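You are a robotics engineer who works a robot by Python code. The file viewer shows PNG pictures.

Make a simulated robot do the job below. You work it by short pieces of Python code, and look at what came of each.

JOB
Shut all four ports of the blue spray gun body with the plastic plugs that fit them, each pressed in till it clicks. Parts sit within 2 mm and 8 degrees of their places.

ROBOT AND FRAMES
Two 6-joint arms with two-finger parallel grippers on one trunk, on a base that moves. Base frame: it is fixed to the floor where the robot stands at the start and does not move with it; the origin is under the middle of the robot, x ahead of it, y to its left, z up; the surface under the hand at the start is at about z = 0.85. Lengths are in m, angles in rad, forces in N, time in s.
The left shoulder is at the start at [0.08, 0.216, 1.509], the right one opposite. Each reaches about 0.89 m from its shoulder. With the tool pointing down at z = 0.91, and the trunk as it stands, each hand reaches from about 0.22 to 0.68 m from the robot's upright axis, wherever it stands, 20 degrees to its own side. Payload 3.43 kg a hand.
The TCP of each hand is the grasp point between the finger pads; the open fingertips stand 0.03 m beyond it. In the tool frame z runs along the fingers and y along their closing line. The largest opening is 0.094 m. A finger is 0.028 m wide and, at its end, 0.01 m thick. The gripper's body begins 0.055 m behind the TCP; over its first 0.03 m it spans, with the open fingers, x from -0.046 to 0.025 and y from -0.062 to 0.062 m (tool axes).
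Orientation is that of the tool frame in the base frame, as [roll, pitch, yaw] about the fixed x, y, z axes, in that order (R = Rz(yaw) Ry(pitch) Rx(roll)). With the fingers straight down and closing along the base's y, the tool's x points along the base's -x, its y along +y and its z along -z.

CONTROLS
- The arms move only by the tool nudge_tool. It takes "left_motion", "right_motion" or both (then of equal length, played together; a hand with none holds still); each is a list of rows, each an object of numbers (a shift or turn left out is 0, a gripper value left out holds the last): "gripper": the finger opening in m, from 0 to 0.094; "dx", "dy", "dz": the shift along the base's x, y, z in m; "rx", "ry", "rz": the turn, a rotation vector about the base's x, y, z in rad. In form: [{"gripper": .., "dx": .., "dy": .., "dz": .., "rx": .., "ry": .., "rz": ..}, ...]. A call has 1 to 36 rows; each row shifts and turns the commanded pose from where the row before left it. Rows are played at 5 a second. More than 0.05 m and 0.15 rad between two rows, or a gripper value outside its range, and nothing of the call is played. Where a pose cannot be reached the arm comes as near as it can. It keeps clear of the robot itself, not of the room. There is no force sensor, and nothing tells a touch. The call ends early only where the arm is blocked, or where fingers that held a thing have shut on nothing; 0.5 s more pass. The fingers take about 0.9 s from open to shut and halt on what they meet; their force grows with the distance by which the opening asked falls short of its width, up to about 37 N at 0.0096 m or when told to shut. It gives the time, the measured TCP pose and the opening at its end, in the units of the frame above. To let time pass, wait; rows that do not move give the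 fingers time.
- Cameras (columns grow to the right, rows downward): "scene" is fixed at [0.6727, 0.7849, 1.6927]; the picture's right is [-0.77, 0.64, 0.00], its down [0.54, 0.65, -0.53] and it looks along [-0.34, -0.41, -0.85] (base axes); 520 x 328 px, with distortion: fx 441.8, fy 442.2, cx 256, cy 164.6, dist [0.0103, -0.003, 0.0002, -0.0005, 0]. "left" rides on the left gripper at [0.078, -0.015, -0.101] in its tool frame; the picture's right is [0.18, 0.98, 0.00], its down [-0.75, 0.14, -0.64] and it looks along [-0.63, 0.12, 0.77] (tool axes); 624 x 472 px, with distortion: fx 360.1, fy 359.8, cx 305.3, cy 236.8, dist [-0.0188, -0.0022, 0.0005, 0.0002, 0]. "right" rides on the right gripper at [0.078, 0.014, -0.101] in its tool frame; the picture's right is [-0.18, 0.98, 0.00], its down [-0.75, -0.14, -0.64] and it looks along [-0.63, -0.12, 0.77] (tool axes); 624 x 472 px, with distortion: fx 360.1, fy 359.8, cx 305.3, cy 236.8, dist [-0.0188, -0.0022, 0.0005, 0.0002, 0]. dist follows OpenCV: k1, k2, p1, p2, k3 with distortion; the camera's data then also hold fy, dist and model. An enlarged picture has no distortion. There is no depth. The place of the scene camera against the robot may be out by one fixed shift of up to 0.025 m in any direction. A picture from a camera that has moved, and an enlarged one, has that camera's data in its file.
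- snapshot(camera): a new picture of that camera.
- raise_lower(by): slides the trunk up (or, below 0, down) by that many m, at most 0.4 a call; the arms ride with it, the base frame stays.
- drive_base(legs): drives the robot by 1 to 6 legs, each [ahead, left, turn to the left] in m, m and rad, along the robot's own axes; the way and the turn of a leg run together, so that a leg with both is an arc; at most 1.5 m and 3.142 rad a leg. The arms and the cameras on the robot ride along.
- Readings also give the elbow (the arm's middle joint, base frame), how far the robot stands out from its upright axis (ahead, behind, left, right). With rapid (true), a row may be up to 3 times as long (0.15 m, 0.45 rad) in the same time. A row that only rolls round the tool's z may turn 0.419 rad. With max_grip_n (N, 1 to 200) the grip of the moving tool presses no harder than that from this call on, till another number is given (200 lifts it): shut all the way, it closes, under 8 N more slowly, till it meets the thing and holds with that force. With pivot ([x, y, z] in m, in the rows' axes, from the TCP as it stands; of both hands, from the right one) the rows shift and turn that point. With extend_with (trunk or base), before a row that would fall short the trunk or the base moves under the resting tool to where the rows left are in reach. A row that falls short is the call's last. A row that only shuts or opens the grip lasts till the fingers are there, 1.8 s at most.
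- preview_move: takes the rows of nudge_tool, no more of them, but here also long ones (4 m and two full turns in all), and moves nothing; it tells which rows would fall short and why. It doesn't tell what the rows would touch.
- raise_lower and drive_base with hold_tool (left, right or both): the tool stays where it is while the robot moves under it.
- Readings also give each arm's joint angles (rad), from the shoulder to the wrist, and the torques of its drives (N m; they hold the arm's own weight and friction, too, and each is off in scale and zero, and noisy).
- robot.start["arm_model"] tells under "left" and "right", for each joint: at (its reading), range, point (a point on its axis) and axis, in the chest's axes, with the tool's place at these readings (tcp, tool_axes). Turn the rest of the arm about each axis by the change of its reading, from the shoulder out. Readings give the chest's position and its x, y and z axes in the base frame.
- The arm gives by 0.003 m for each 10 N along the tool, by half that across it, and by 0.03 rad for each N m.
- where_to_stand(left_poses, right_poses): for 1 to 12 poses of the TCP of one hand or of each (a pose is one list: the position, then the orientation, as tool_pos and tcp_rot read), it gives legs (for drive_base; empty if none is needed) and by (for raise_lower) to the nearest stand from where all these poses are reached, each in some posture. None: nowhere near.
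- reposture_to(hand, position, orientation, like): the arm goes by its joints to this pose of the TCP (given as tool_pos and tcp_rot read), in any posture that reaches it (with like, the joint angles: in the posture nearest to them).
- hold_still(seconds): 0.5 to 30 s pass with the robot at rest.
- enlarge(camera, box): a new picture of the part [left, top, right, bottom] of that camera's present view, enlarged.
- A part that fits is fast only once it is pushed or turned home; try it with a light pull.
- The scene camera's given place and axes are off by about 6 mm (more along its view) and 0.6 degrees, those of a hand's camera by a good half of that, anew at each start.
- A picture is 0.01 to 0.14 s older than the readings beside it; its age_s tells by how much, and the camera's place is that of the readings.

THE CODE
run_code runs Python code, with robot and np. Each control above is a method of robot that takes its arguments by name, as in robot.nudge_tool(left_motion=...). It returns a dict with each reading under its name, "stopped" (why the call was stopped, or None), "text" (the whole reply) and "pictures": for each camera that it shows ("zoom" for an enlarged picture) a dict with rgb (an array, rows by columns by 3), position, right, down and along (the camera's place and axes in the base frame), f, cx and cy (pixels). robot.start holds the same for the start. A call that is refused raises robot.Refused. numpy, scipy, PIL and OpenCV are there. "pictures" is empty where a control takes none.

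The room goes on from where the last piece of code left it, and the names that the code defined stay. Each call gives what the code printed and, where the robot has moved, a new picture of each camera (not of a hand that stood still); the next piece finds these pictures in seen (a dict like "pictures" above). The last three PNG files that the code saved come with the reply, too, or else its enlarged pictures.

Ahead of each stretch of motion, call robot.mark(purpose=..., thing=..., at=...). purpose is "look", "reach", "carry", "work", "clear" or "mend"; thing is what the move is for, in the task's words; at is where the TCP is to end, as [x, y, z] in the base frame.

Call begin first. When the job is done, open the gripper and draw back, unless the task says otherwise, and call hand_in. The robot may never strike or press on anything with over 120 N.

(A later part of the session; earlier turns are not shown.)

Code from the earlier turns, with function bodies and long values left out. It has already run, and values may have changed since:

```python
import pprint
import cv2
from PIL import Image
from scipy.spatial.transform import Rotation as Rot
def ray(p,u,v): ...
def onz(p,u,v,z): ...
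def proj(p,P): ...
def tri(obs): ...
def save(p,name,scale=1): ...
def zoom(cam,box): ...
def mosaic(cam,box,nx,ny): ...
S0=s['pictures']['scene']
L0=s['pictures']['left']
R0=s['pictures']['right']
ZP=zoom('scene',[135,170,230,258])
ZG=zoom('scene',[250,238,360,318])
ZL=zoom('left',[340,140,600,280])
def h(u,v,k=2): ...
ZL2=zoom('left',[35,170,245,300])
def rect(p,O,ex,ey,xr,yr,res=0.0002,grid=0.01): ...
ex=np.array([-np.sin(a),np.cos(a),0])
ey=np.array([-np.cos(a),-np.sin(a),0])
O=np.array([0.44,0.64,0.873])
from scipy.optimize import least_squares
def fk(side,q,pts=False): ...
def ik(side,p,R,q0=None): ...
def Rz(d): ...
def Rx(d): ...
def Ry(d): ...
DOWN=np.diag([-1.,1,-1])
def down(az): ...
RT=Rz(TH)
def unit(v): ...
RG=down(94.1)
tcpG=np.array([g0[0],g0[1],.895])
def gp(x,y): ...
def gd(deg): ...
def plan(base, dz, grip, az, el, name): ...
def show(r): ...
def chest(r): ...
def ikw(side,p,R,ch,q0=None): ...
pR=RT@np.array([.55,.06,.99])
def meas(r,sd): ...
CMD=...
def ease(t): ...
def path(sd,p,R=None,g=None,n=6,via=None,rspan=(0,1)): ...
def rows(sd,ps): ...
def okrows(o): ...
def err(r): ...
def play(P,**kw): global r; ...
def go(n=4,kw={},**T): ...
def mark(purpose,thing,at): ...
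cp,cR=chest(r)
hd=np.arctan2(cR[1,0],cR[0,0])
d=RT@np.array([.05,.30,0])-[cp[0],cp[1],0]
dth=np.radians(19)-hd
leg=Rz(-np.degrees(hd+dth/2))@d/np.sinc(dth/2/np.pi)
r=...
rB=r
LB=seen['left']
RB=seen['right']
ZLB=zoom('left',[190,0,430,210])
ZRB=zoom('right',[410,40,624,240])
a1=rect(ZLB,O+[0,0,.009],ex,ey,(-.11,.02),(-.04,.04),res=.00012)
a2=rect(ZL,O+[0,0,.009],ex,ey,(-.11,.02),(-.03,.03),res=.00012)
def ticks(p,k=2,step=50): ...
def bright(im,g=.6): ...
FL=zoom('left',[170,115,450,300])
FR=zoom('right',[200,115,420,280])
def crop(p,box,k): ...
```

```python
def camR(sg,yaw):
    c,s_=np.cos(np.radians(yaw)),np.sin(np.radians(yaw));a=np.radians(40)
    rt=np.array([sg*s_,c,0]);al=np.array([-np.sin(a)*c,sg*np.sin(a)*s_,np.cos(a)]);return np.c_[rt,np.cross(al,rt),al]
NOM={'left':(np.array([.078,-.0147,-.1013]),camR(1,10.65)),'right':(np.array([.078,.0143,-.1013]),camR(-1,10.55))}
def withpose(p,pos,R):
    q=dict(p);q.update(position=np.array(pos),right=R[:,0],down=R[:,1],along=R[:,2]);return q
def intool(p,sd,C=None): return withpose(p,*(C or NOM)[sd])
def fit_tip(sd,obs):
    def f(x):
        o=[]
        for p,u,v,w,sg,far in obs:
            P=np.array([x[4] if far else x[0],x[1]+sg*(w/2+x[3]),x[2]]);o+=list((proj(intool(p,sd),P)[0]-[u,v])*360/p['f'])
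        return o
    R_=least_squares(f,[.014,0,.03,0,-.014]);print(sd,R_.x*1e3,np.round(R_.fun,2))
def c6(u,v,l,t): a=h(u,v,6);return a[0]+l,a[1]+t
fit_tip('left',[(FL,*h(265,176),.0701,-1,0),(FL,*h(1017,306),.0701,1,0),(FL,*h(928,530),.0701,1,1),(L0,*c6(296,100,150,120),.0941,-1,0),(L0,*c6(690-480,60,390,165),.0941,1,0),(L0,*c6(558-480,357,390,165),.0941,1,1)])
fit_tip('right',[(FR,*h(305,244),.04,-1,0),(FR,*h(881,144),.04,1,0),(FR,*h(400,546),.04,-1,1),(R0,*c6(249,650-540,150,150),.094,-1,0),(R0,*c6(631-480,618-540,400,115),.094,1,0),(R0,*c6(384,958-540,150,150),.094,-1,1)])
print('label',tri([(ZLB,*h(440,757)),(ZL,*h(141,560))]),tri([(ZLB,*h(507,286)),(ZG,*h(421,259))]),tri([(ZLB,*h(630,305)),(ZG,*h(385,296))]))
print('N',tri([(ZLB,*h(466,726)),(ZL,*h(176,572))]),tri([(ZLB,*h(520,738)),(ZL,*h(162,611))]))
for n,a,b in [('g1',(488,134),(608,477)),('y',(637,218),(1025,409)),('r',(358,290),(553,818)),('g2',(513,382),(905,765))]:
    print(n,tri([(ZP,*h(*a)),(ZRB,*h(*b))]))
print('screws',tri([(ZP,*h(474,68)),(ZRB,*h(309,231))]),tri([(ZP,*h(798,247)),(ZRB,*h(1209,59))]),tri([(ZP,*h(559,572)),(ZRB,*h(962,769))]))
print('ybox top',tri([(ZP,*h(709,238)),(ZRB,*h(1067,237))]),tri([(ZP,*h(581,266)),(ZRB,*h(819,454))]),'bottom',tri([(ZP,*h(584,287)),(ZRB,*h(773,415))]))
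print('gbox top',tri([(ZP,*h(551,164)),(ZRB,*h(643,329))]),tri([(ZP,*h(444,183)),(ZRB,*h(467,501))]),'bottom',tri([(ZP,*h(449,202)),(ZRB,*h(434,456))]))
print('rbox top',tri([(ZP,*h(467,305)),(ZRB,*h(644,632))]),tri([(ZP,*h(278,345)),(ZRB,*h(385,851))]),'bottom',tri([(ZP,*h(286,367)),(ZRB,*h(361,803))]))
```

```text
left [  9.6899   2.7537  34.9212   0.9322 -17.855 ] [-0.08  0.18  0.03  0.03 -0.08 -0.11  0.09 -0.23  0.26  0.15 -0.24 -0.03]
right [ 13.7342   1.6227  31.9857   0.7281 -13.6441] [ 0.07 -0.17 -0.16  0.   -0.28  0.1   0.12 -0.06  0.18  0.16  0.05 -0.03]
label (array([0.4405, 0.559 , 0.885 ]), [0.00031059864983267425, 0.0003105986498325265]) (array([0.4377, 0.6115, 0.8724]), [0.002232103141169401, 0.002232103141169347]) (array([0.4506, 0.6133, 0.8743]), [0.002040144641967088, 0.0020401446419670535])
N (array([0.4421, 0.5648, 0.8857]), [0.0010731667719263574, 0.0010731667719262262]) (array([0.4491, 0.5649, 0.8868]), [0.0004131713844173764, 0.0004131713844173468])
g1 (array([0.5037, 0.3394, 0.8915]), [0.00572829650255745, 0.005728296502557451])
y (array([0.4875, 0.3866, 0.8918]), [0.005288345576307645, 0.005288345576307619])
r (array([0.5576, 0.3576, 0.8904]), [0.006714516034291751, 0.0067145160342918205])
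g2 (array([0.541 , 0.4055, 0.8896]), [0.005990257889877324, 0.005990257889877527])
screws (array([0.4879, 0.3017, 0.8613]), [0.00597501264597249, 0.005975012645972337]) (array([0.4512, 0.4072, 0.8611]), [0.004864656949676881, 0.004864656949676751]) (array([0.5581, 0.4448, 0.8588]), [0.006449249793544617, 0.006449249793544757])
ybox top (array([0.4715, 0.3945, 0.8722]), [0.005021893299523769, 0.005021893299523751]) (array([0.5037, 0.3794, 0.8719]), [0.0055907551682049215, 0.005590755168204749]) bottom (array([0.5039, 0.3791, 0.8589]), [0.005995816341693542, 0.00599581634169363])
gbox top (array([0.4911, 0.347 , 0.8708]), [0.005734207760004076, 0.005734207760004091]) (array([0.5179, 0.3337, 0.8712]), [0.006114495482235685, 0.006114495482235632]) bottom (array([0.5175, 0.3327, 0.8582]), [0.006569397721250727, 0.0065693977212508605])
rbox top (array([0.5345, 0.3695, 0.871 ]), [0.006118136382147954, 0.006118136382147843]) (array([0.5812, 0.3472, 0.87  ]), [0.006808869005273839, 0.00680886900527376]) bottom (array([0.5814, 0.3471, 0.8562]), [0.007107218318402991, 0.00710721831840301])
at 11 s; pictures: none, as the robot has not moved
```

```python
CAL={'left':(NOM['left'][0]+[.00408,-.00275,-.0049],NOM['left'][1]),'right':(NOM['right'][0]+[-.00005,-.00162,-.0020],NOM['right'][1])}
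def picR(p): return Rot.from_matrix(np.c_[p['right'],p['down'],p['along']]).as_matrix()
def tool_of(p,sd):
    Rt=picR(p)@NOM[sd][1].T;return np.array(p['position'])-Rt@NOM[sd][0],Rt
def cal(p,sd,T=None):
    t,Rt=T or tool_of(p,sd);return withpose(p,t+Rt@CAL[sd][0],Rt@CAL[sd][1])
for sd,p in(('left',LB),('right',RB)):
    t,Rt=tool_of(p,sd);print(sd,t,Rot.from_matrix(Rt).as_euler('xyz'),rB[sd+'_tool_pos'],rB[sd+'_tcp_rot'])
    T,A=fk(sd,rB[sd+'_joint angles']);cp,cR=chest(rB);print('   fk',cp+cR@T,Rot.from_matrix(cR@A).as_euler('xyz'))
V={'ZG':('S',ZG),'ZP':('S',ZP),'S0':('S',S0),'ZL':('L0',ZL),'ZL2':('L0',ZL2),'ZLB':('LB',ZLB),'FL':('LB',FL),'ZRB':('RB',ZRB),'R0':('R0',R0)}
PTS={'rivet':[('ZG',651,501),('ZL',866,655)],'hook':[('ZG',871,516),('ZL',1146,482)],
'lab1':[('ZLB',440,757),('ZL',141,560),('ZG',250,87)],'lab2':[('ZLB',507,286),('ZG',421,259)],'lab3':[('ZLB',630,305),('ZG',385,296)],
'spur':[('ZLB',245,303),('ZG',475,160)],
'g1':[('ZP',488,134),('ZRB',608,477)],'y':[('ZP',637,218),('ZRB',1025,409)],'r':[('ZP',358,290),('ZRB',553,818)],'g2':[('ZP',513,382),('ZRB',905,765)],
's1':[('ZP',474,68),('ZRB',309,231),('ZL2',133,314)],'s2':[('ZP',798,247),('ZRB',1209,59),('FL',926,885)],'s3':[('ZP',559,572),('ZRB',962,769),('ZL2',1128,768)],
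'yb':[('ZP',709,238),('ZRB',1067,237)],'yb2':[('ZP',581,266),('ZRB',819,454)],'ybb':[('ZP',584,287),('ZRB',773,415)],
'g2b':[('ZP',578,400),('ZRB',931,628),('ZL2',915,668)],'g2bb':[('ZP',583,420),('ZRB',881,585),('ZL2',930,611)],
'corner':[('S0',193,153),('R0',306.5,82.5)]}
base={'S':S0,'L0':cal(L0,'left'),'LB':cal(LB,'left'),'RB':cal(RB,'right'),'R0':cal(R0,'right')}
cams=list(base);names=list(PTS)
def camp(k,x):
    i=cams.index(k)*6;return base[k]['position']+x[i:i+3],Rot.from_rotvec(x[i+3:i+6]).as_matrix()@picR(base[k])
X0=np.concatenate([tri([(withpose(V[v][1],*camp(V[v][0],np.zeros(30))),*h(a,b)) for v,a,b in PTS[n]])[0] for n in names])
def f(x):
    o=[];C={k:camp(k,x) for k in cams}
    for j,n in enumerate(names):
        for v,a,b in PTS[n]:o+=list(proj(withpose(V[v][1],*C[V[v][0]]),x[30+3*j:33+3*j])[0]-h(a,b))
    o+=list(x[:3]/.012)+list(x[3:6]/.008)
    for i in range(1,5):o+=list(x[6*i:6*i+3]/.0012)+list(x[6*i+3:6*i+6]/.005)
    Z=lambda n:x[32+3*names.index(n)]
    o+=[(Z('s1')-Z('s2'))/2e-4,(Z('s1')-Z('s3'))/2e-4,(Z('g1')-Z('g2'))/2e-4,(Z('lab1')-Z('lab2'))/5e-4]
    return o
B=least_squares(f,np.r_[np.zeros(30),X0],x_scale=.001);print(np.round(B.fun,1));print(B.x[:30].reshape(5,6))
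W={n:B.x[30+3*j:33+3*j] for j,n in enumerate(names)};pprint.pprint(W);SC=camp('S',B.x)
save(rect(cal(ZLB,'left'),tcpG+[0,0,-.022],RG[:,0],-RG[:,1],(-.06,.06),(-.04,.05),res=.0001),'a.png')
```

```text
left [0.4559 0.579  0.9553] [-3.1409 -0.008   1.6395] [0.4556, 0.5787, 0.956] [3.139, -0.006, 1.642]
   fk [0.4546 0.5778 0.9567] [ 3.1399 -0.0057  1.6409]
right [0.5017 0.228  0.9894] [ 3.1399  0.0009 -2.8172] [0.5026, 0.2268, 0.9888] [-3.141, 0.004, -2.815]
   fk [0.5008 0.2256 0.9904] [ 3.1409  0.0028 -2.8163]
[ -0.5  -0.    0.3  -0.1  -7.9   0.5   4.1  -1.9  16.8   5.    5.   -4.3  30.1 -10.6  -2.6  -3.2 -11.3  -4.4   1.3  -0.8   2.6  -5.6  -0.2  -0.1
  -0.5  -0.    3.9  -3.2  -0.1   2.5  -1.4   0.3   0.3  -0.4   1.6   0.1  -0.6   0.6  -3.6   2.4   0.3  -2.9   7.4 -13.2  -4.3  -0.    6.6   4.5
  -5.7  11.3  -3.4  11.3 -27.6   1.4  -6.3   9.7   5.3  -4.5  -7.6  -0.5  -3.    0.9   0.6  -0.9  -1.    0.2   0.3  -0.4  -0.2   0.    0.1  -0.1
  -3.1   8.6   2.6  -3.1  -5.4   0.3  -3.7   6.1   2.2  -3.5  -3.6   1.    7.    0.8  -1.    3.1  -8.2  -5.2   2.9  13.4  -6.1  18.  -13.2   1.8
   8.6  -0.8  -4.6  17.4   1.5  -8.   -7.1  -8.9  19.6 -55.5  10.    8.1  -2.8   5.6  -7.7  11.7   2.5  -1.4   1.   -4.1  -6.1   2.   -0.2   0.1
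  -1.2  -1.8]
[[-0.0981 -0.0621  0.0348  0.1071 -0.0491  0.1437]
 [-0.0158  0.0021  0.0103 -0.0041 -0.0229  0.087 ]
 [ 0.0018 -0.0097 -0.0085 -0.0443  0.0978 -0.2773]
 [ 0.012   0.0098 -0.0033  0.0279 -0.0386  0.0583]
 [ 0.003  -0.0016  0.0012 -0.0205 -0.0305  0.01  ]]
{'corner': array([ 0.5202, -0.1865,  0.6458]),
 'g1': array([0.5099, 0.3571, 0.901 ]),
 'g2': array([0.5413, 0.4239, 0.9012]),
 'g2b': array([0.5294, 0.433 , 0.8806]),
 'g2bb': array([0.5298, 0.4327, 0.8674]),
 'hook': array([0.3563, 0.7117, 0.9083]),
 'lab1': array([0.4058, 0.5666, 0.9167]),
 'lab2': array([0.4118, 0.6122, 0.9176]),
 'lab3': array([0.4266, 0.6236, 0.9639]),
 'r': array([0.5616, 0.3799, 0.9   ]),
 'rivet': array([0.3947, 0.6858, 0.9161]),
 's1': array([0.497 , 0.3189, 0.8702]),
 's2': array([0.4585, 0.4224, 0.8702]),
 's3': array([0.5568, 0.4683, 0.8701]),
 'spur': array([0.3756, 0.5975, 0.8726]),
 'y': array([0.4906, 0.4005, 0.9032]),
 'yb': array([0.4755, 0.4078, 0.8835]),
 'yb2': array([0.5079, 0.3968, 0.8822]),
 'ybb': array([0.5086, 0.3976, 0.8687])}
at 11 s; pictures: a.png
```

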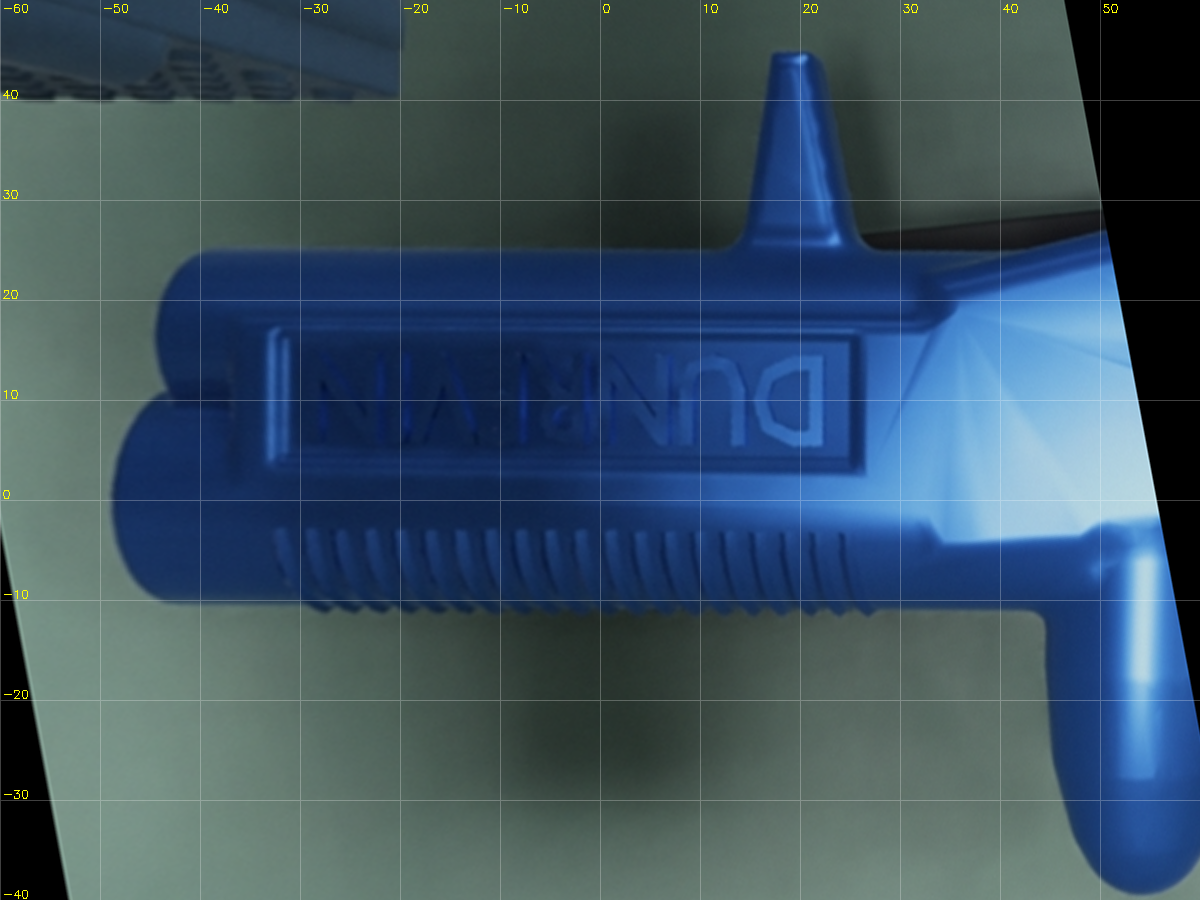

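```python
PTS['s2']=PTS['s2'][:2];PTS['s3']=PTS['s3']+[('FL',926,885)]
B=least_squares(f,np.r_[np.zeros(30),X0],x_scale=.001,loss='soft_l1',f_scale=1.5);print(np.round(B.fun,1));print(B.x[:30].reshape(5,6))
W={n:B.x[30+3*j:33+3*j] for j,n in enumerate(names)};pprint.pprint(W);SC=camp('S',B.x)
zm=W['lab1'][2]-.009
a1=rect(withpose(ZLB,*camp('LB',B.x)),[*tcpG[:2],zm],RG[:,0],-RG[:,1],(-.06,.16),(-.03,.05),res=.0002)
a2=rect(withpose(ZG,*SC),[*tcpG[:2],zm],RG[:,0],-RG[:,1],(-.06,.16),(-.05,.1),res=.0002)
save(np.vstack([a1,a2]),'a.png')
q=withpose(ZL,*camp('L0',B.x))
for zz in (.85,.853):
    b=onz(q,*h(300,420),zz);o,d=ray(q,*h(300,462));t=((b-o)@ey)/(d@ey);print('block',b,o+d*t)
save(rect(q,[*tcpG[:2],zm],RG[:,0],-RG[:,1],(-.06,.16),(-.05,.1),res=.0002),'b.png')
```

```text
[ 0.1 -0.  -0.1  0.   0.3 -0.1 -0.2  0.1 -0.3  0.4  1.4 -0.5 -2.5  0.5  0.1 -0.2 -0.3 -0.6 -0.   0.   0.1  0.1 -0.   0.   0.   0.1 -0.3  0.2  0.
 -0.2  0.1 -0.  -0.   0.   0.5 -0.  -0.2  0.2 -0.2 -0.1  0.1  0.  -0.1 -1.5 -0.2 -0.3  0.5  0.5  0.4  0.  -0.1  0.   0.9  0.4  0.2  0.3 -1.1 -0.2
  0.4 -0.2 -0.2  0.1  0.  -0.1 -0.3  0.1  0.1 -0.1  0.7 -0.1 -0.2  0.2  0.2  0.5  0.1 -0.2 -0.3  0.2 -0.1 -0.   0.1  0.2 -0.  -0.2 -0.4 -0.   0.
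 -0.1 -0.4 -0.2 -1.8 -0.4  1.2  0.1  0.   0.6 -0.7 -0.1  0.2  0.3  0.2 -0.   0.5  0.  -0.1  1.1 -0.1 -0.7  0.4  0.2 -0.7 -0.3 -0.2  0.1 -0.1  0.2
  0.2 -0.1 -0.1  0.   0.1  0. ]
[[-0.0043 -0.0023 -0.0212 -0.0032  0.0099  0.001 ]
 [ 0.0001  0.0007 -0.0008 -0.0003  0.0008  0.0014]
 [ 0.0003 -0.      0.0005  0.     -0.0003  0.0056]
 [-0.0001 -0.0008  0.0005  0.0009 -0.0034 -0.0017]
 [-0.0002  0.0001 -0.0001  0.0008  0.0012 -0.0004]]
{'corner': array([ 0.4678, -0.0838,  0.8494]),
 'g1': array([0.501 , 0.3415, 0.891 ]),
 'g2': array([0.5379, 0.4071, 0.891 ]),
 'g2b': array([0.5245, 0.4138, 0.8722]),
 'g2bb': array([0.5245, 0.4131, 0.8592]),
 'hook': array([0.3968, 0.719 , 0.8791]),
 'lab1': array([0.4387, 0.5592, 0.8847]),
 'lab2': array([0.4349, 0.6148, 0.8847]),
 'lab3': array([0.4475, 0.6167, 0.8868]),
 'r': array([0.554 , 0.3594, 0.8914]),
 'rivet': array([0.4339, 0.6871, 0.8876]),
 's1': array([0.4846, 0.3031, 0.8609]),
 's2': array([0.4485, 0.4092, 0.8609]),
 's3': array([0.5544, 0.4459, 0.8609]),
 'spur': array([0.4082, 0.6047, 0.8797]),
 'y': array([0.4849, 0.3889, 0.8918]),
 'yb': array([0.4689, 0.3965, 0.8722]),
 'yb2': array([0.5009, 0.3812, 0.8722]),
 'ybb': array([0.5008, 0.3808, 0.8594])}
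block [0.4283 0.5904 0.85  ] [0.4288 0.5877 0.8631]
block [0.4265 0.589  0.853 ] [0.427  0.5864 0.866 ]
at 11 s; pictures: a.png, b.png
```

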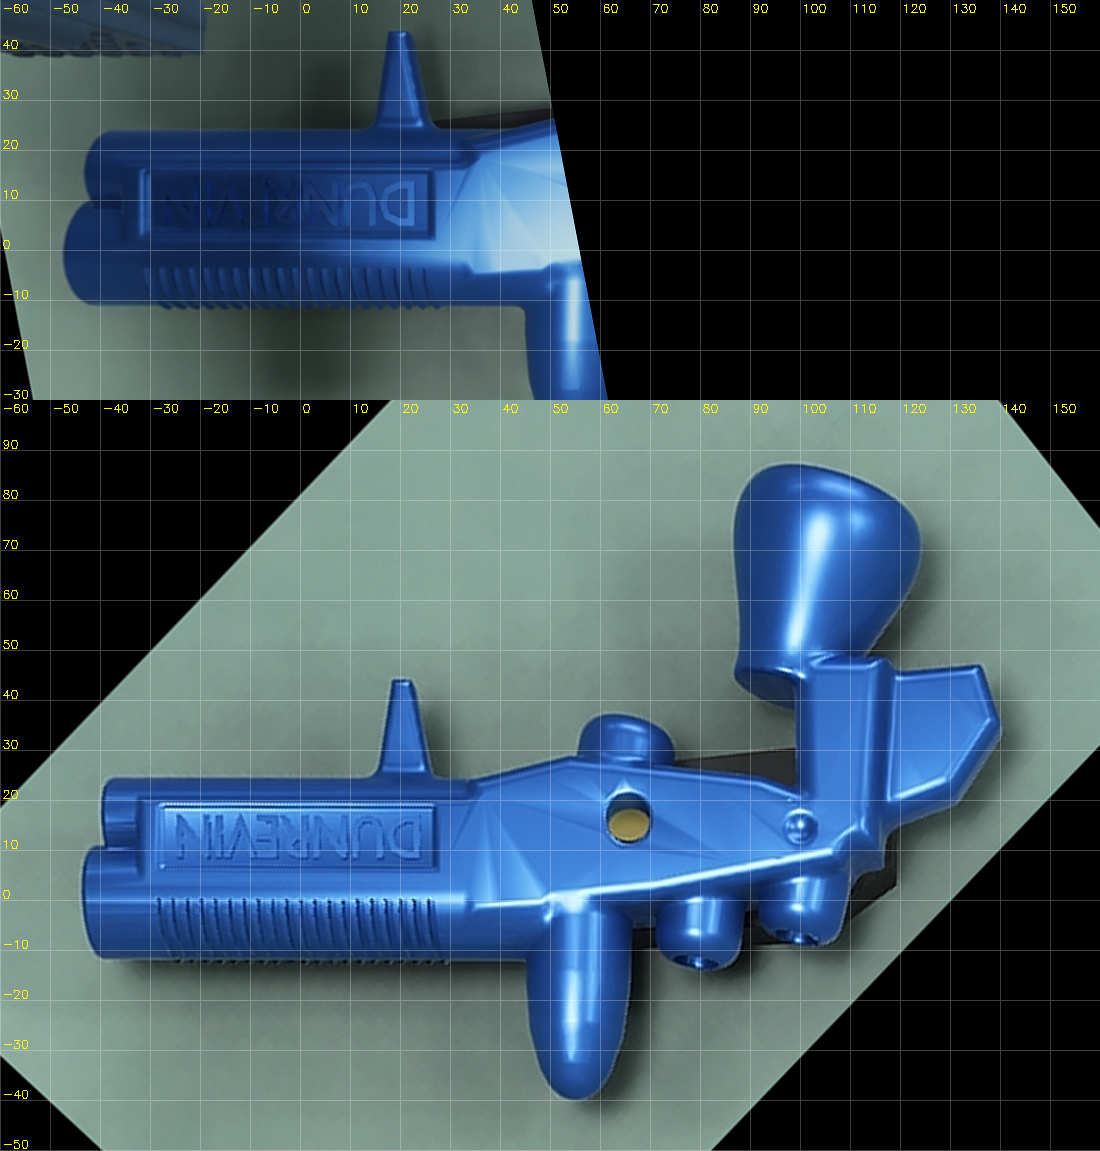

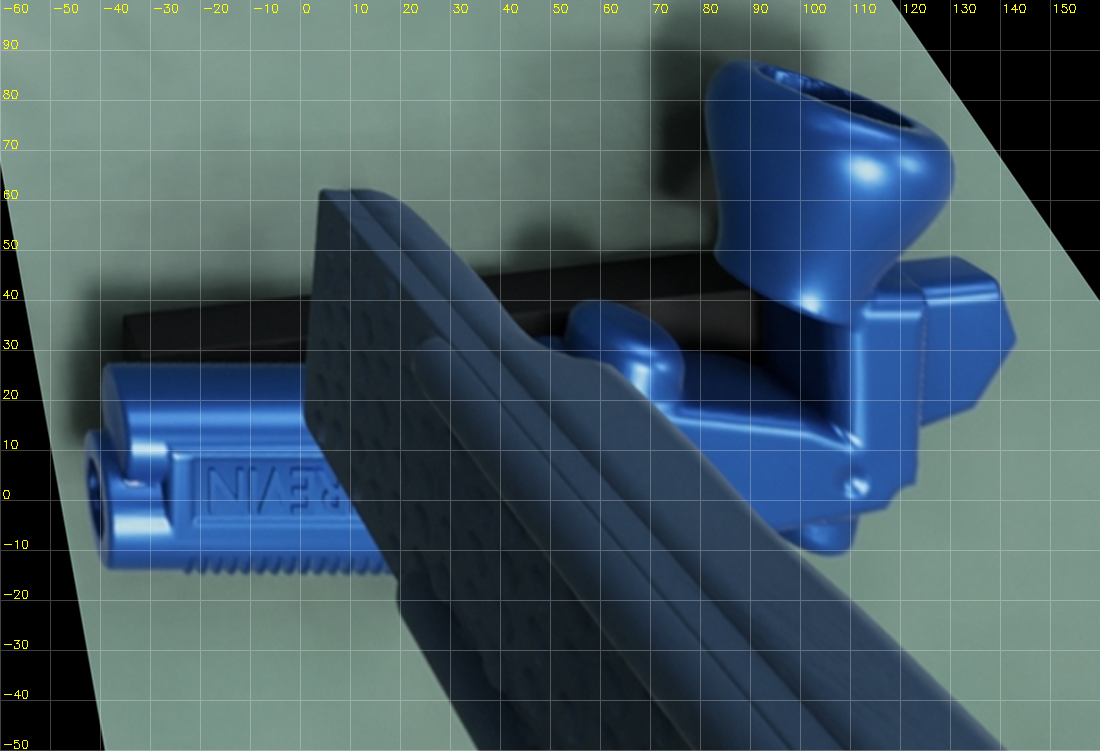

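```python
CMD['left'][0]=np.array([.4553,.5785,.9557]);CMD['right'][0]=np.array([.5017,.2268,.9896])
G=tcpG+RG@np.array([-.004,-.0065,0]);G[2]=.896
RD=down(199)
PY=np.array([*W['y'][:2],.907])
mark('reach','blue spray gun body (left hand) and yellow plug (right hand)',G)
go(n=7,left=dict(p=G+[0,0,.02],g=.06,via=[G+[0,0,.045]]),right=dict(p=PY+[0,0,.025],g=.032,via=[PY+[0,0,.075]]))
```

```text
t 13.0 stopped None
  left [0.4481, 0.5834, 0.9152] [3.139, -0.006, 1.642] 0.06 q [-0.211, 0.419, 0.0, 1.042, -0.005, -1.461, -1.614] tau [-0.17, 14.27, -0.24, 6.83, -0.13, -0.12, -0.03]
  right [0.4867, 0.3904, 0.9315] [-3.141, 0.002, -2.815] 0.032 q [-0.284, 0.351, 0.0, 1.201, 0.0, -1.548, 0.283] tau [0.05, 14.87, 1.43, 7.49, -0.16, -0.13, -0.11]
  base [-0.0485, 0.2951, 0.326] chest [-0.0479, 0.2965, 1.5079]
  err left (tool mm) [0.4 1.9 0.8] mrad [-3.  6.  0.]
  err right (tool mm) [-2.2  0.9  0.5] mrad [ 1. -2.  5.]
["left joints allow a turn about the tool's z of: [1.396, -4.538]", "right joints allow a turn about the tool's z of: [2.618, -3.142]"]
at 13 s; pictures: scene, right, left
```

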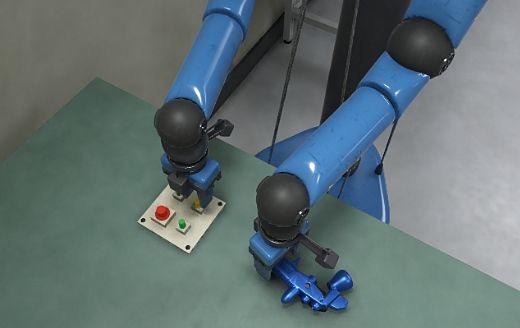

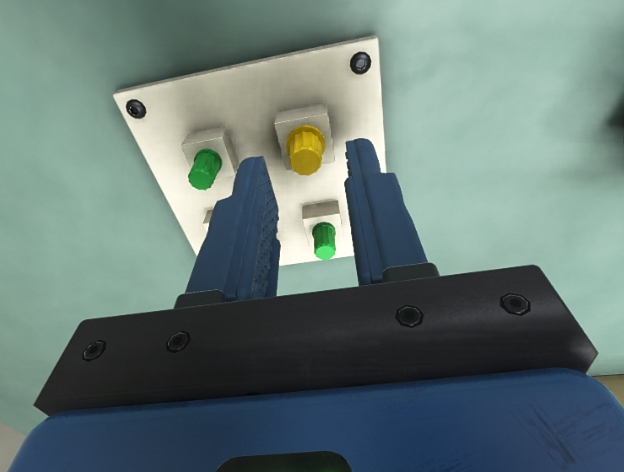

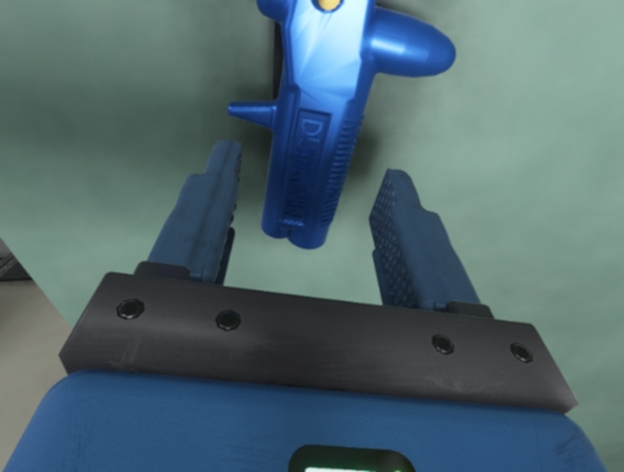

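```python
rC=r
ZLC=zoom('left',[170,0,470,260]);ZRC=zoom('right',[100,25,400,275]);save(ZRC,'b.png',2)
ZRC2=zoom('right',[255,100,359,180]);save(ZRC2,'c.png',2)
def best(rr,sd,pic=None):
    ps=[meas(rr,sd)]
    T,A=fk(sd,rr[sd+'_joint angles'])
    if pic is not None: ps.append(tool_of(pic,sd))
    print('  meas',[p[0] for p in ps],'fk',CH[0]+CH[1]@T)
    return CH[0]+CH[1]@T,CH[1]@Rot.from_matrix(A).as_matrix()
CH=(np.array([-.0490,.2958,1.5086]),Rz(np.degrees(.3255)))
TL=best(rC,'left',ZLC);TR=best(rC,'right',ZRC)
save(rect(intool(ZLC,'left',CAL),[0,0,TL[0][2]-.876],[1,0,0],[0,-1,0],(-.05,.07),(-.045,.045),res=.0001),'a.png')
```

```text
meas [array([0.4481, 0.5834, 0.9152]), array([0.4474, 0.5842, 0.9153])] fk [0.4472 0.5828 0.9163]
  meas [array([0.4867, 0.3904, 0.9315]), array([0.4841, 0.3909, 0.9322])] fk [0.4867 0.39   0.9333]
at 13 s; pictures: b.png, c.png, a.png
```

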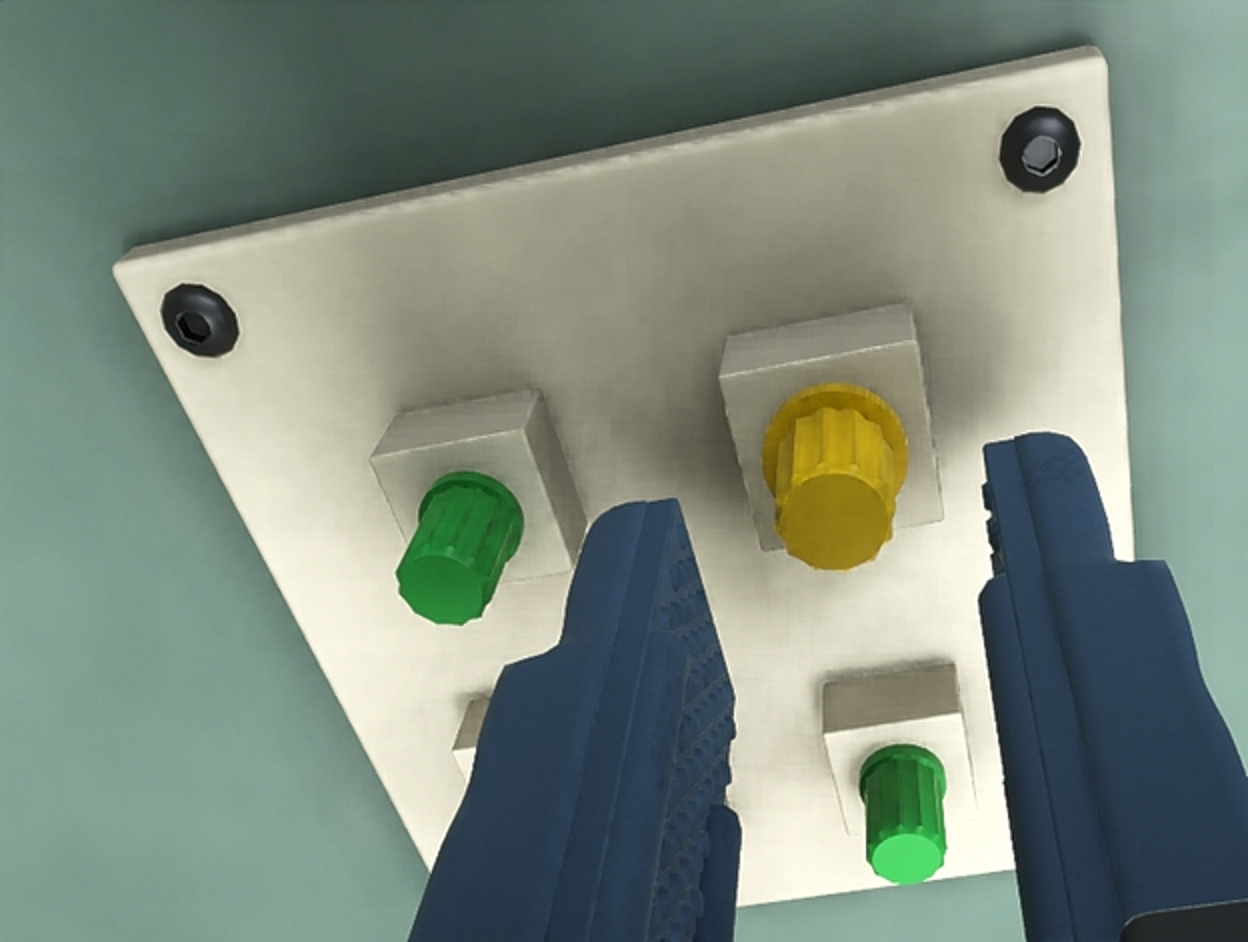

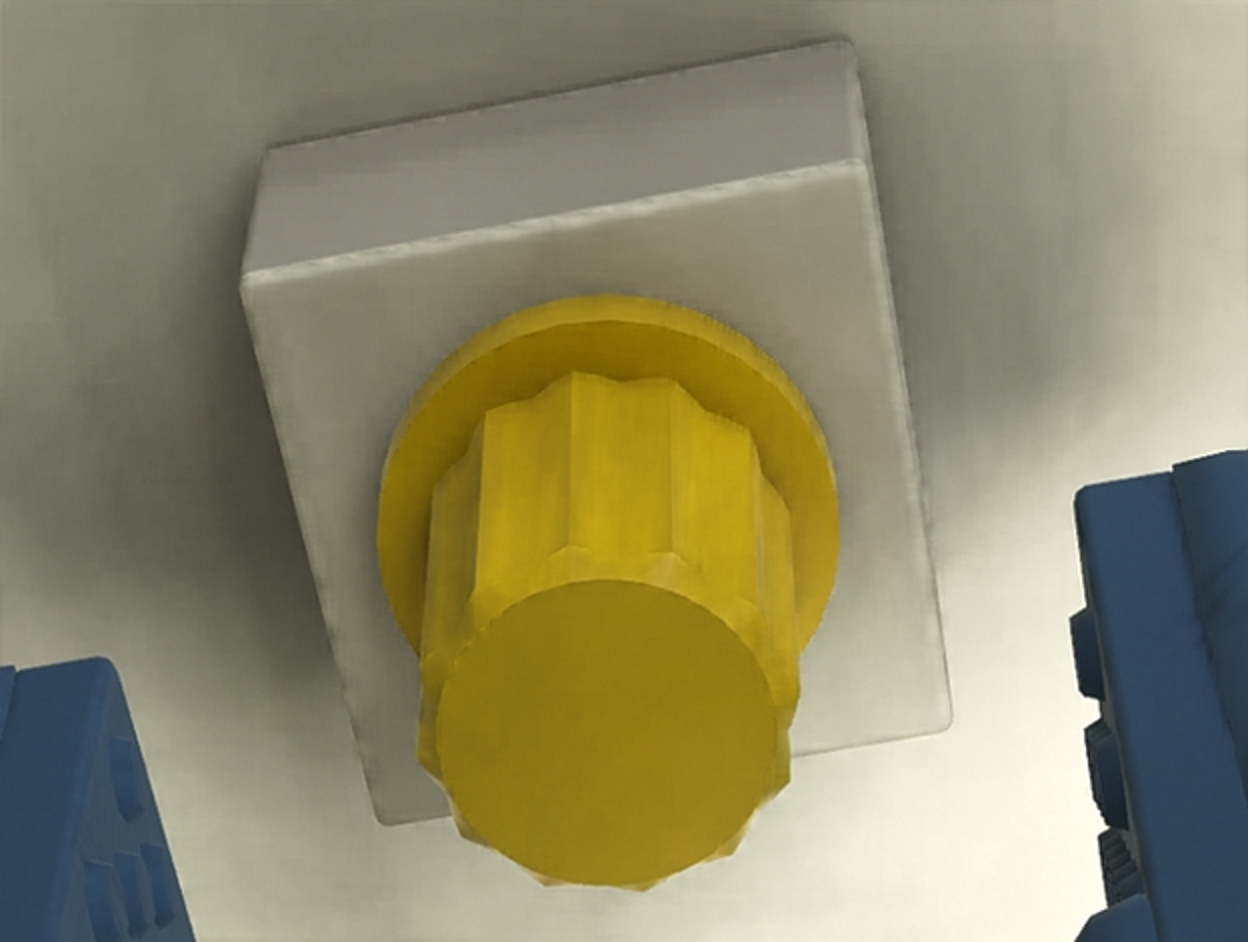

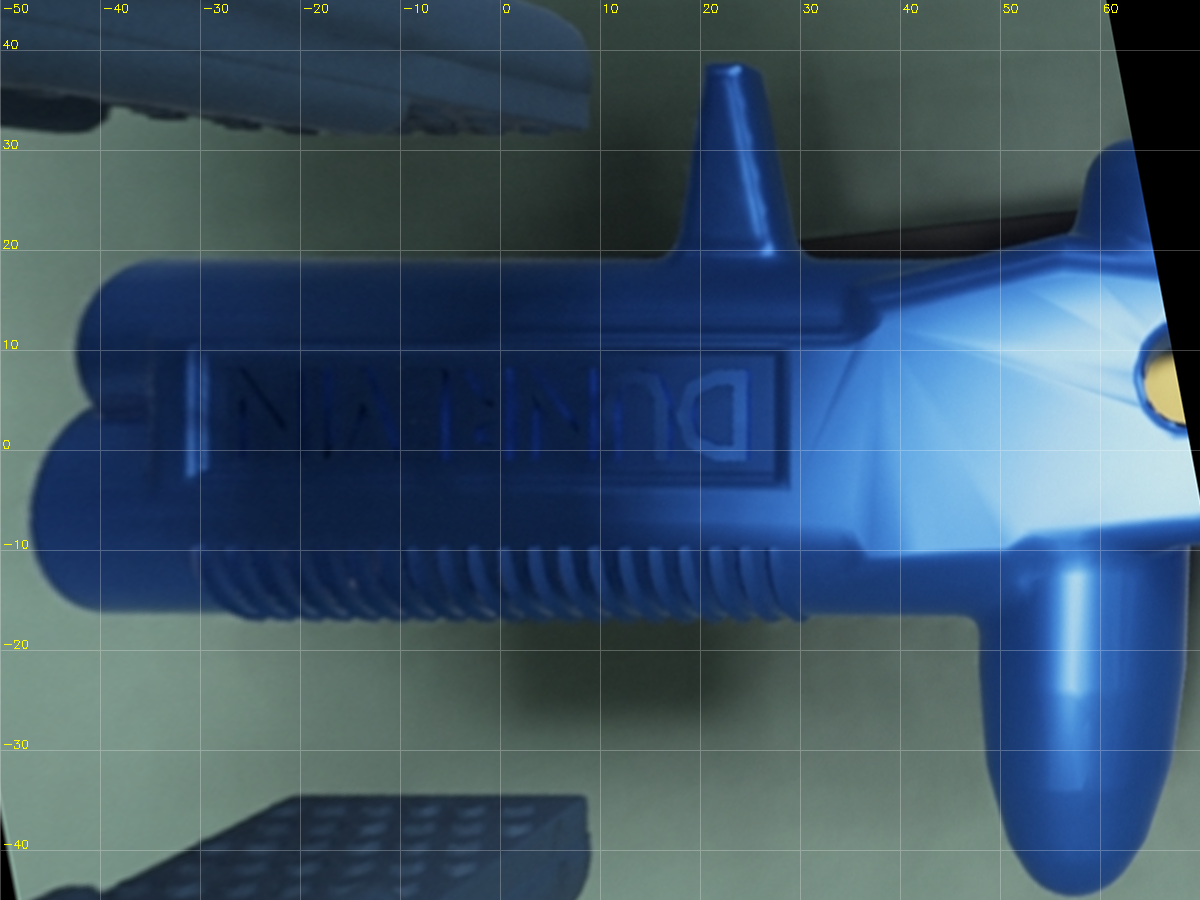

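```python
V.update({'ZRC':('RC',ZRC),'ZRC2':('RC',ZRC2)})
PTS['y']+=[('ZRC2',607,732)];PTS['g1']+=[('ZRC',445,590)];PTS['g2']+=[('ZRC',907,859)]
PTS['s1']+=[('ZRC',191,326)];PTS['s2']+=[('ZRC',1042,156)];PTS['yb']+=[('ZRC2',866,160)];PTS['yb2']+=[('ZRC2',378,828)]
PTS['g2b']+=[('ZRC',961,712)];PTS['g2bb']+=[('ZRC',956,662)]
PTS['yb3']=[('ZRC2',241,281),('ZRB',860,276)];PTS['yb4']=[('ZRC2',954,729),('ZP',657,308)]
PTS['g1b']=[('ZRC',370,459),('ZRB',479,357)];PTS['g1b2']=[('ZRC',525,429),('ZRB',643,329),('ZP',551,164)]
base['RC']=cal(ZRC,'right',(np.array([.4858,.3904,.9323]),TR[1]));base['RB']=cal(RB,'right',(np.array([.5017,.2270,.9895]),tool_of(RB,'right')[1]))
def bundle():
    global B,W,SC,cams,names
    cams=list(base);names=list(PTS);N=6*len(cams)
    X0=np.concatenate([tri([(withpose(V[v][1],*camp(V[v][0],np.zeros(N))),*h(a,b)) for v,a,b in PTS[n]])[0] for n in names])
    def f(x):
        o=[];C={k:camp(k,x) for k in cams}
        for j,n in enumerate(names):
            for v,a,b in PTS[n]:o+=list(proj(withpose(V[v][1],*C[V[v][0]]),x[N+3*j:N+3+3*j])[0]-h(a,b))
        o+=list(x[:3]/.015)+list(x[3:6]/.008)
        for i in range(1,len(cams)):o+=list(x[6*i:6*i+3]/.0012)+list(x[6*i+3:6*i+6]/.005)
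        Z=lambda n:x[N+2+3*names.index(n)]
        o+=[(Z('s1')-Z('s2'))/2e-4,(Z('s1')-Z('s3'))/2e-4,(Z('g1')-Z('g2'))/2e-4,(Z('lab1')-Z('lab2'))/5e-4]
        return o
    B=least_squares(f,np.r_[np.zeros(N),X0],x_scale=.001,loss='soft_l1',f_scale=1.5);print(np.abs(B.fun).max(),B.fun.std());print(B.x[:N].reshape(-1,6))
    W={n:B.x[N+3*j:N+3+3*j] for j,n in enumerate(names)};SC=camp('S',B.x)
bundle();pprint.pprint(W)
cp_,cR_=camp('RC',B.x);Rt=cR_@CAL['right'][1].T;tt=cp_-Rt@CAL['right'][0]
print('tool',tt,'plug top in tool',Rt.T@(W['y']-tt))
q=withpose(ZRC2,cp_,cR_)
print('top dia',np.linalg.norm(onz(q,*h(437,732),W['y'][2])-onz(q,*h(777,732),W['y'][2])),'flange',np.linalg.norm(onz(q,*h(377,540),.874)-onz(q,*h(839,520),.874)))
print('flange centre',(onz(q,*h(377,530),.874)+onz(q,*h(839,530),.874))/2,'box centre',(W['yb']+W['yb2'])/2)
```

```text
2.418731076932687 0.4750048034163746
[[-0.0038 -0.0013 -0.0203 -0.0042  0.0099  0.0009]
 [-0.      0.0006 -0.0009 -0.0009  0.0015  0.0014]
 [ 0.0003 -0.      0.0005  0.0003 -0.0002  0.0053]
 [ 0.0001 -0.0005  0.0003  0.0002 -0.0038 -0.0007]
 [-0.0001  0.0001 -0.      0.0005  0.0007 -0.0002]
 [-0.0001 -0.0001  0.0002 -0.0008  0.     -0.0023]]
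{'corner': array([ 0.4679, -0.0833,  0.851 ]),
 'g1': array([0.5013, 0.3411, 0.8906]),
 'g1b': array([0.4949, 0.3275, 0.8711]),
 'g1b2': array([0.4882, 0.3479, 0.8705]),
 'g2': array([0.5381, 0.4065, 0.8906]),
 'g2b': array([0.5246, 0.4133, 0.8716]),
 'g2bb': array([0.5246, 0.4128, 0.8586]),
 'hook': array([0.3967, 0.7191, 0.8784]),
 'lab1': array([0.4387, 0.559 , 0.8842]),
 'lab2': array([0.4349, 0.6147, 0.8841]),
 'lab3': array([0.4475, 0.6167, 0.8863]),
 'r': array([0.5542, 0.3588, 0.8911]),
 'rivet': array([0.4339, 0.6871, 0.8869]),
 's1': array([0.4847, 0.3024, 0.8604]),
 's2': array([0.4486, 0.4087, 0.8604]),
 's3': array([0.5545, 0.4456, 0.8604]),
 'spur': array([0.4081, 0.6045, 0.879 ]),
 'y': array([0.4848, 0.3882, 0.8913]),
 'yb': array([0.4691, 0.3963, 0.8714]),
 'yb2': array([0.501 , 0.3804, 0.8723]),
 'yb3': array([0.4774, 0.3723, 0.8716]),
 'yb4': array([0.4926, 0.4044, 0.8725]),
 'ybb': array([0.5009, 0.3803, 0.859 ])}
tool [0.4857 0.39   0.9325] plug top in tool [ 0.0016 -0.0014  0.0412]
top dia 0.012963491145595911 flange 0.019087569986923247
flange centre [0.4849 0.3883 0.874 ] box centre [0.485  0.3883 0.8718]
at 13 s; pictures: none, as the robot has not moved
```

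```python
def rel(sd,d): return CMD[sd][0]+CMD[sd][1]@(np.array(d,float)*1e-3)
GL=rel('left',[0,-1.3,19.8]);GY=rel('right',[1.6,-1.4,25.5])
mark('reach','blue spray gun body (left hand) and yellow plug (right hand)',GL)
go(n=4,left=dict(p=GL,g=.05),right=dict(p=GY,g=.026))
def grip(**kw):
    global r
    r=robot.nudge_tool(**{sd+'_motion':[{'gripper':g}] for sd,g in kw.items()});show(r);err(r)
    for sd,g in kw.items():CMD[sd][2]=g
grip(left=0.,right=0.)
rD=r
ZLD=zoom('left',[170,0,500,310]);ZRD=zoom('right',[255,130,359,215]);save(ZRD,'b.png',2)
ZSD=zoom('scene',[270,255,360,318]);save(ZSD,'c.png',2)
save(rect(intool(ZLD,'left',CAL),[0,0,.020],[1,0,0],[0,-1,0],(-.05,.08),(-.05,.045),res=.00011),'a.png')
```

```text
t 14.1 stopped None
  left [0.4451, 0.5841, 0.8957] [3.141, -0.006, 1.642] 0.05 q [-0.209, 0.433, 0.0, 0.955, -0.005, -1.389, -1.614] tau [0.28, 14.72, -0.17, 6.96, -0.08, 0.0, -0.05]
  right [0.4829, 0.3875, 0.9069] [-3.141, 0.002, -2.815] 0.0262 q [-0.281, 0.356, 0.0, 1.11, 0.0, -1.464, 0.281] tau [-0.73, 14.32, 1.01, 7.5, -0.3, -0.09, -0.18]
  base [-0.0485, 0.2951, 0.326] chest [-0.0479, 0.2966, 1.5079]
  err left (tool mm) [1.3 0.3 0.5] mrad [-1.  6.  0.]
  err right (tool mm) [ 0.7  0.8 -0.4] mrad [ 1. -2.  5.]
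["left joints allow a turn about the tool's z of: [1.396, -4.538]", "right joints allow a turn about the tool's z of: [2.618, -3.142]"]
t 15.2 stopped None
  left [0.4446, 0.5845, 0.8958] [3.141, -0.006, 1.64] 0.0357 q [-0.211, 0.433, 0.0, 0.956, -0.005, -1.388, -1.613] tau [0.35, 14.31, 0.04, 6.33, 0.01, -0.04, -0.15]
  right [0.4843, 0.388, 0.9075] [-3.141, 0.002, -2.815] 0.0132 q [-0.281, 0.356, 0.0, 1.112, 0.0, -1.466, 0.281] tau [-0.45, 14.59, 0.87, 6.84, -0.3, -0.12, -0.13]
  base [-0.0485, 0.2951, 0.326] chest [-0.0482, 0.2965, 1.5079]
  err left (tool mm) [ 1.7 -0.2  0.4] mrad [-1.  6.  2.]
  err right (tool mm) [-0.7  0.8 -1. ] mrad [ 1. -2.  5.]
at 15 s; pictures: scene, right, left, b.png, c.png, a.png
```

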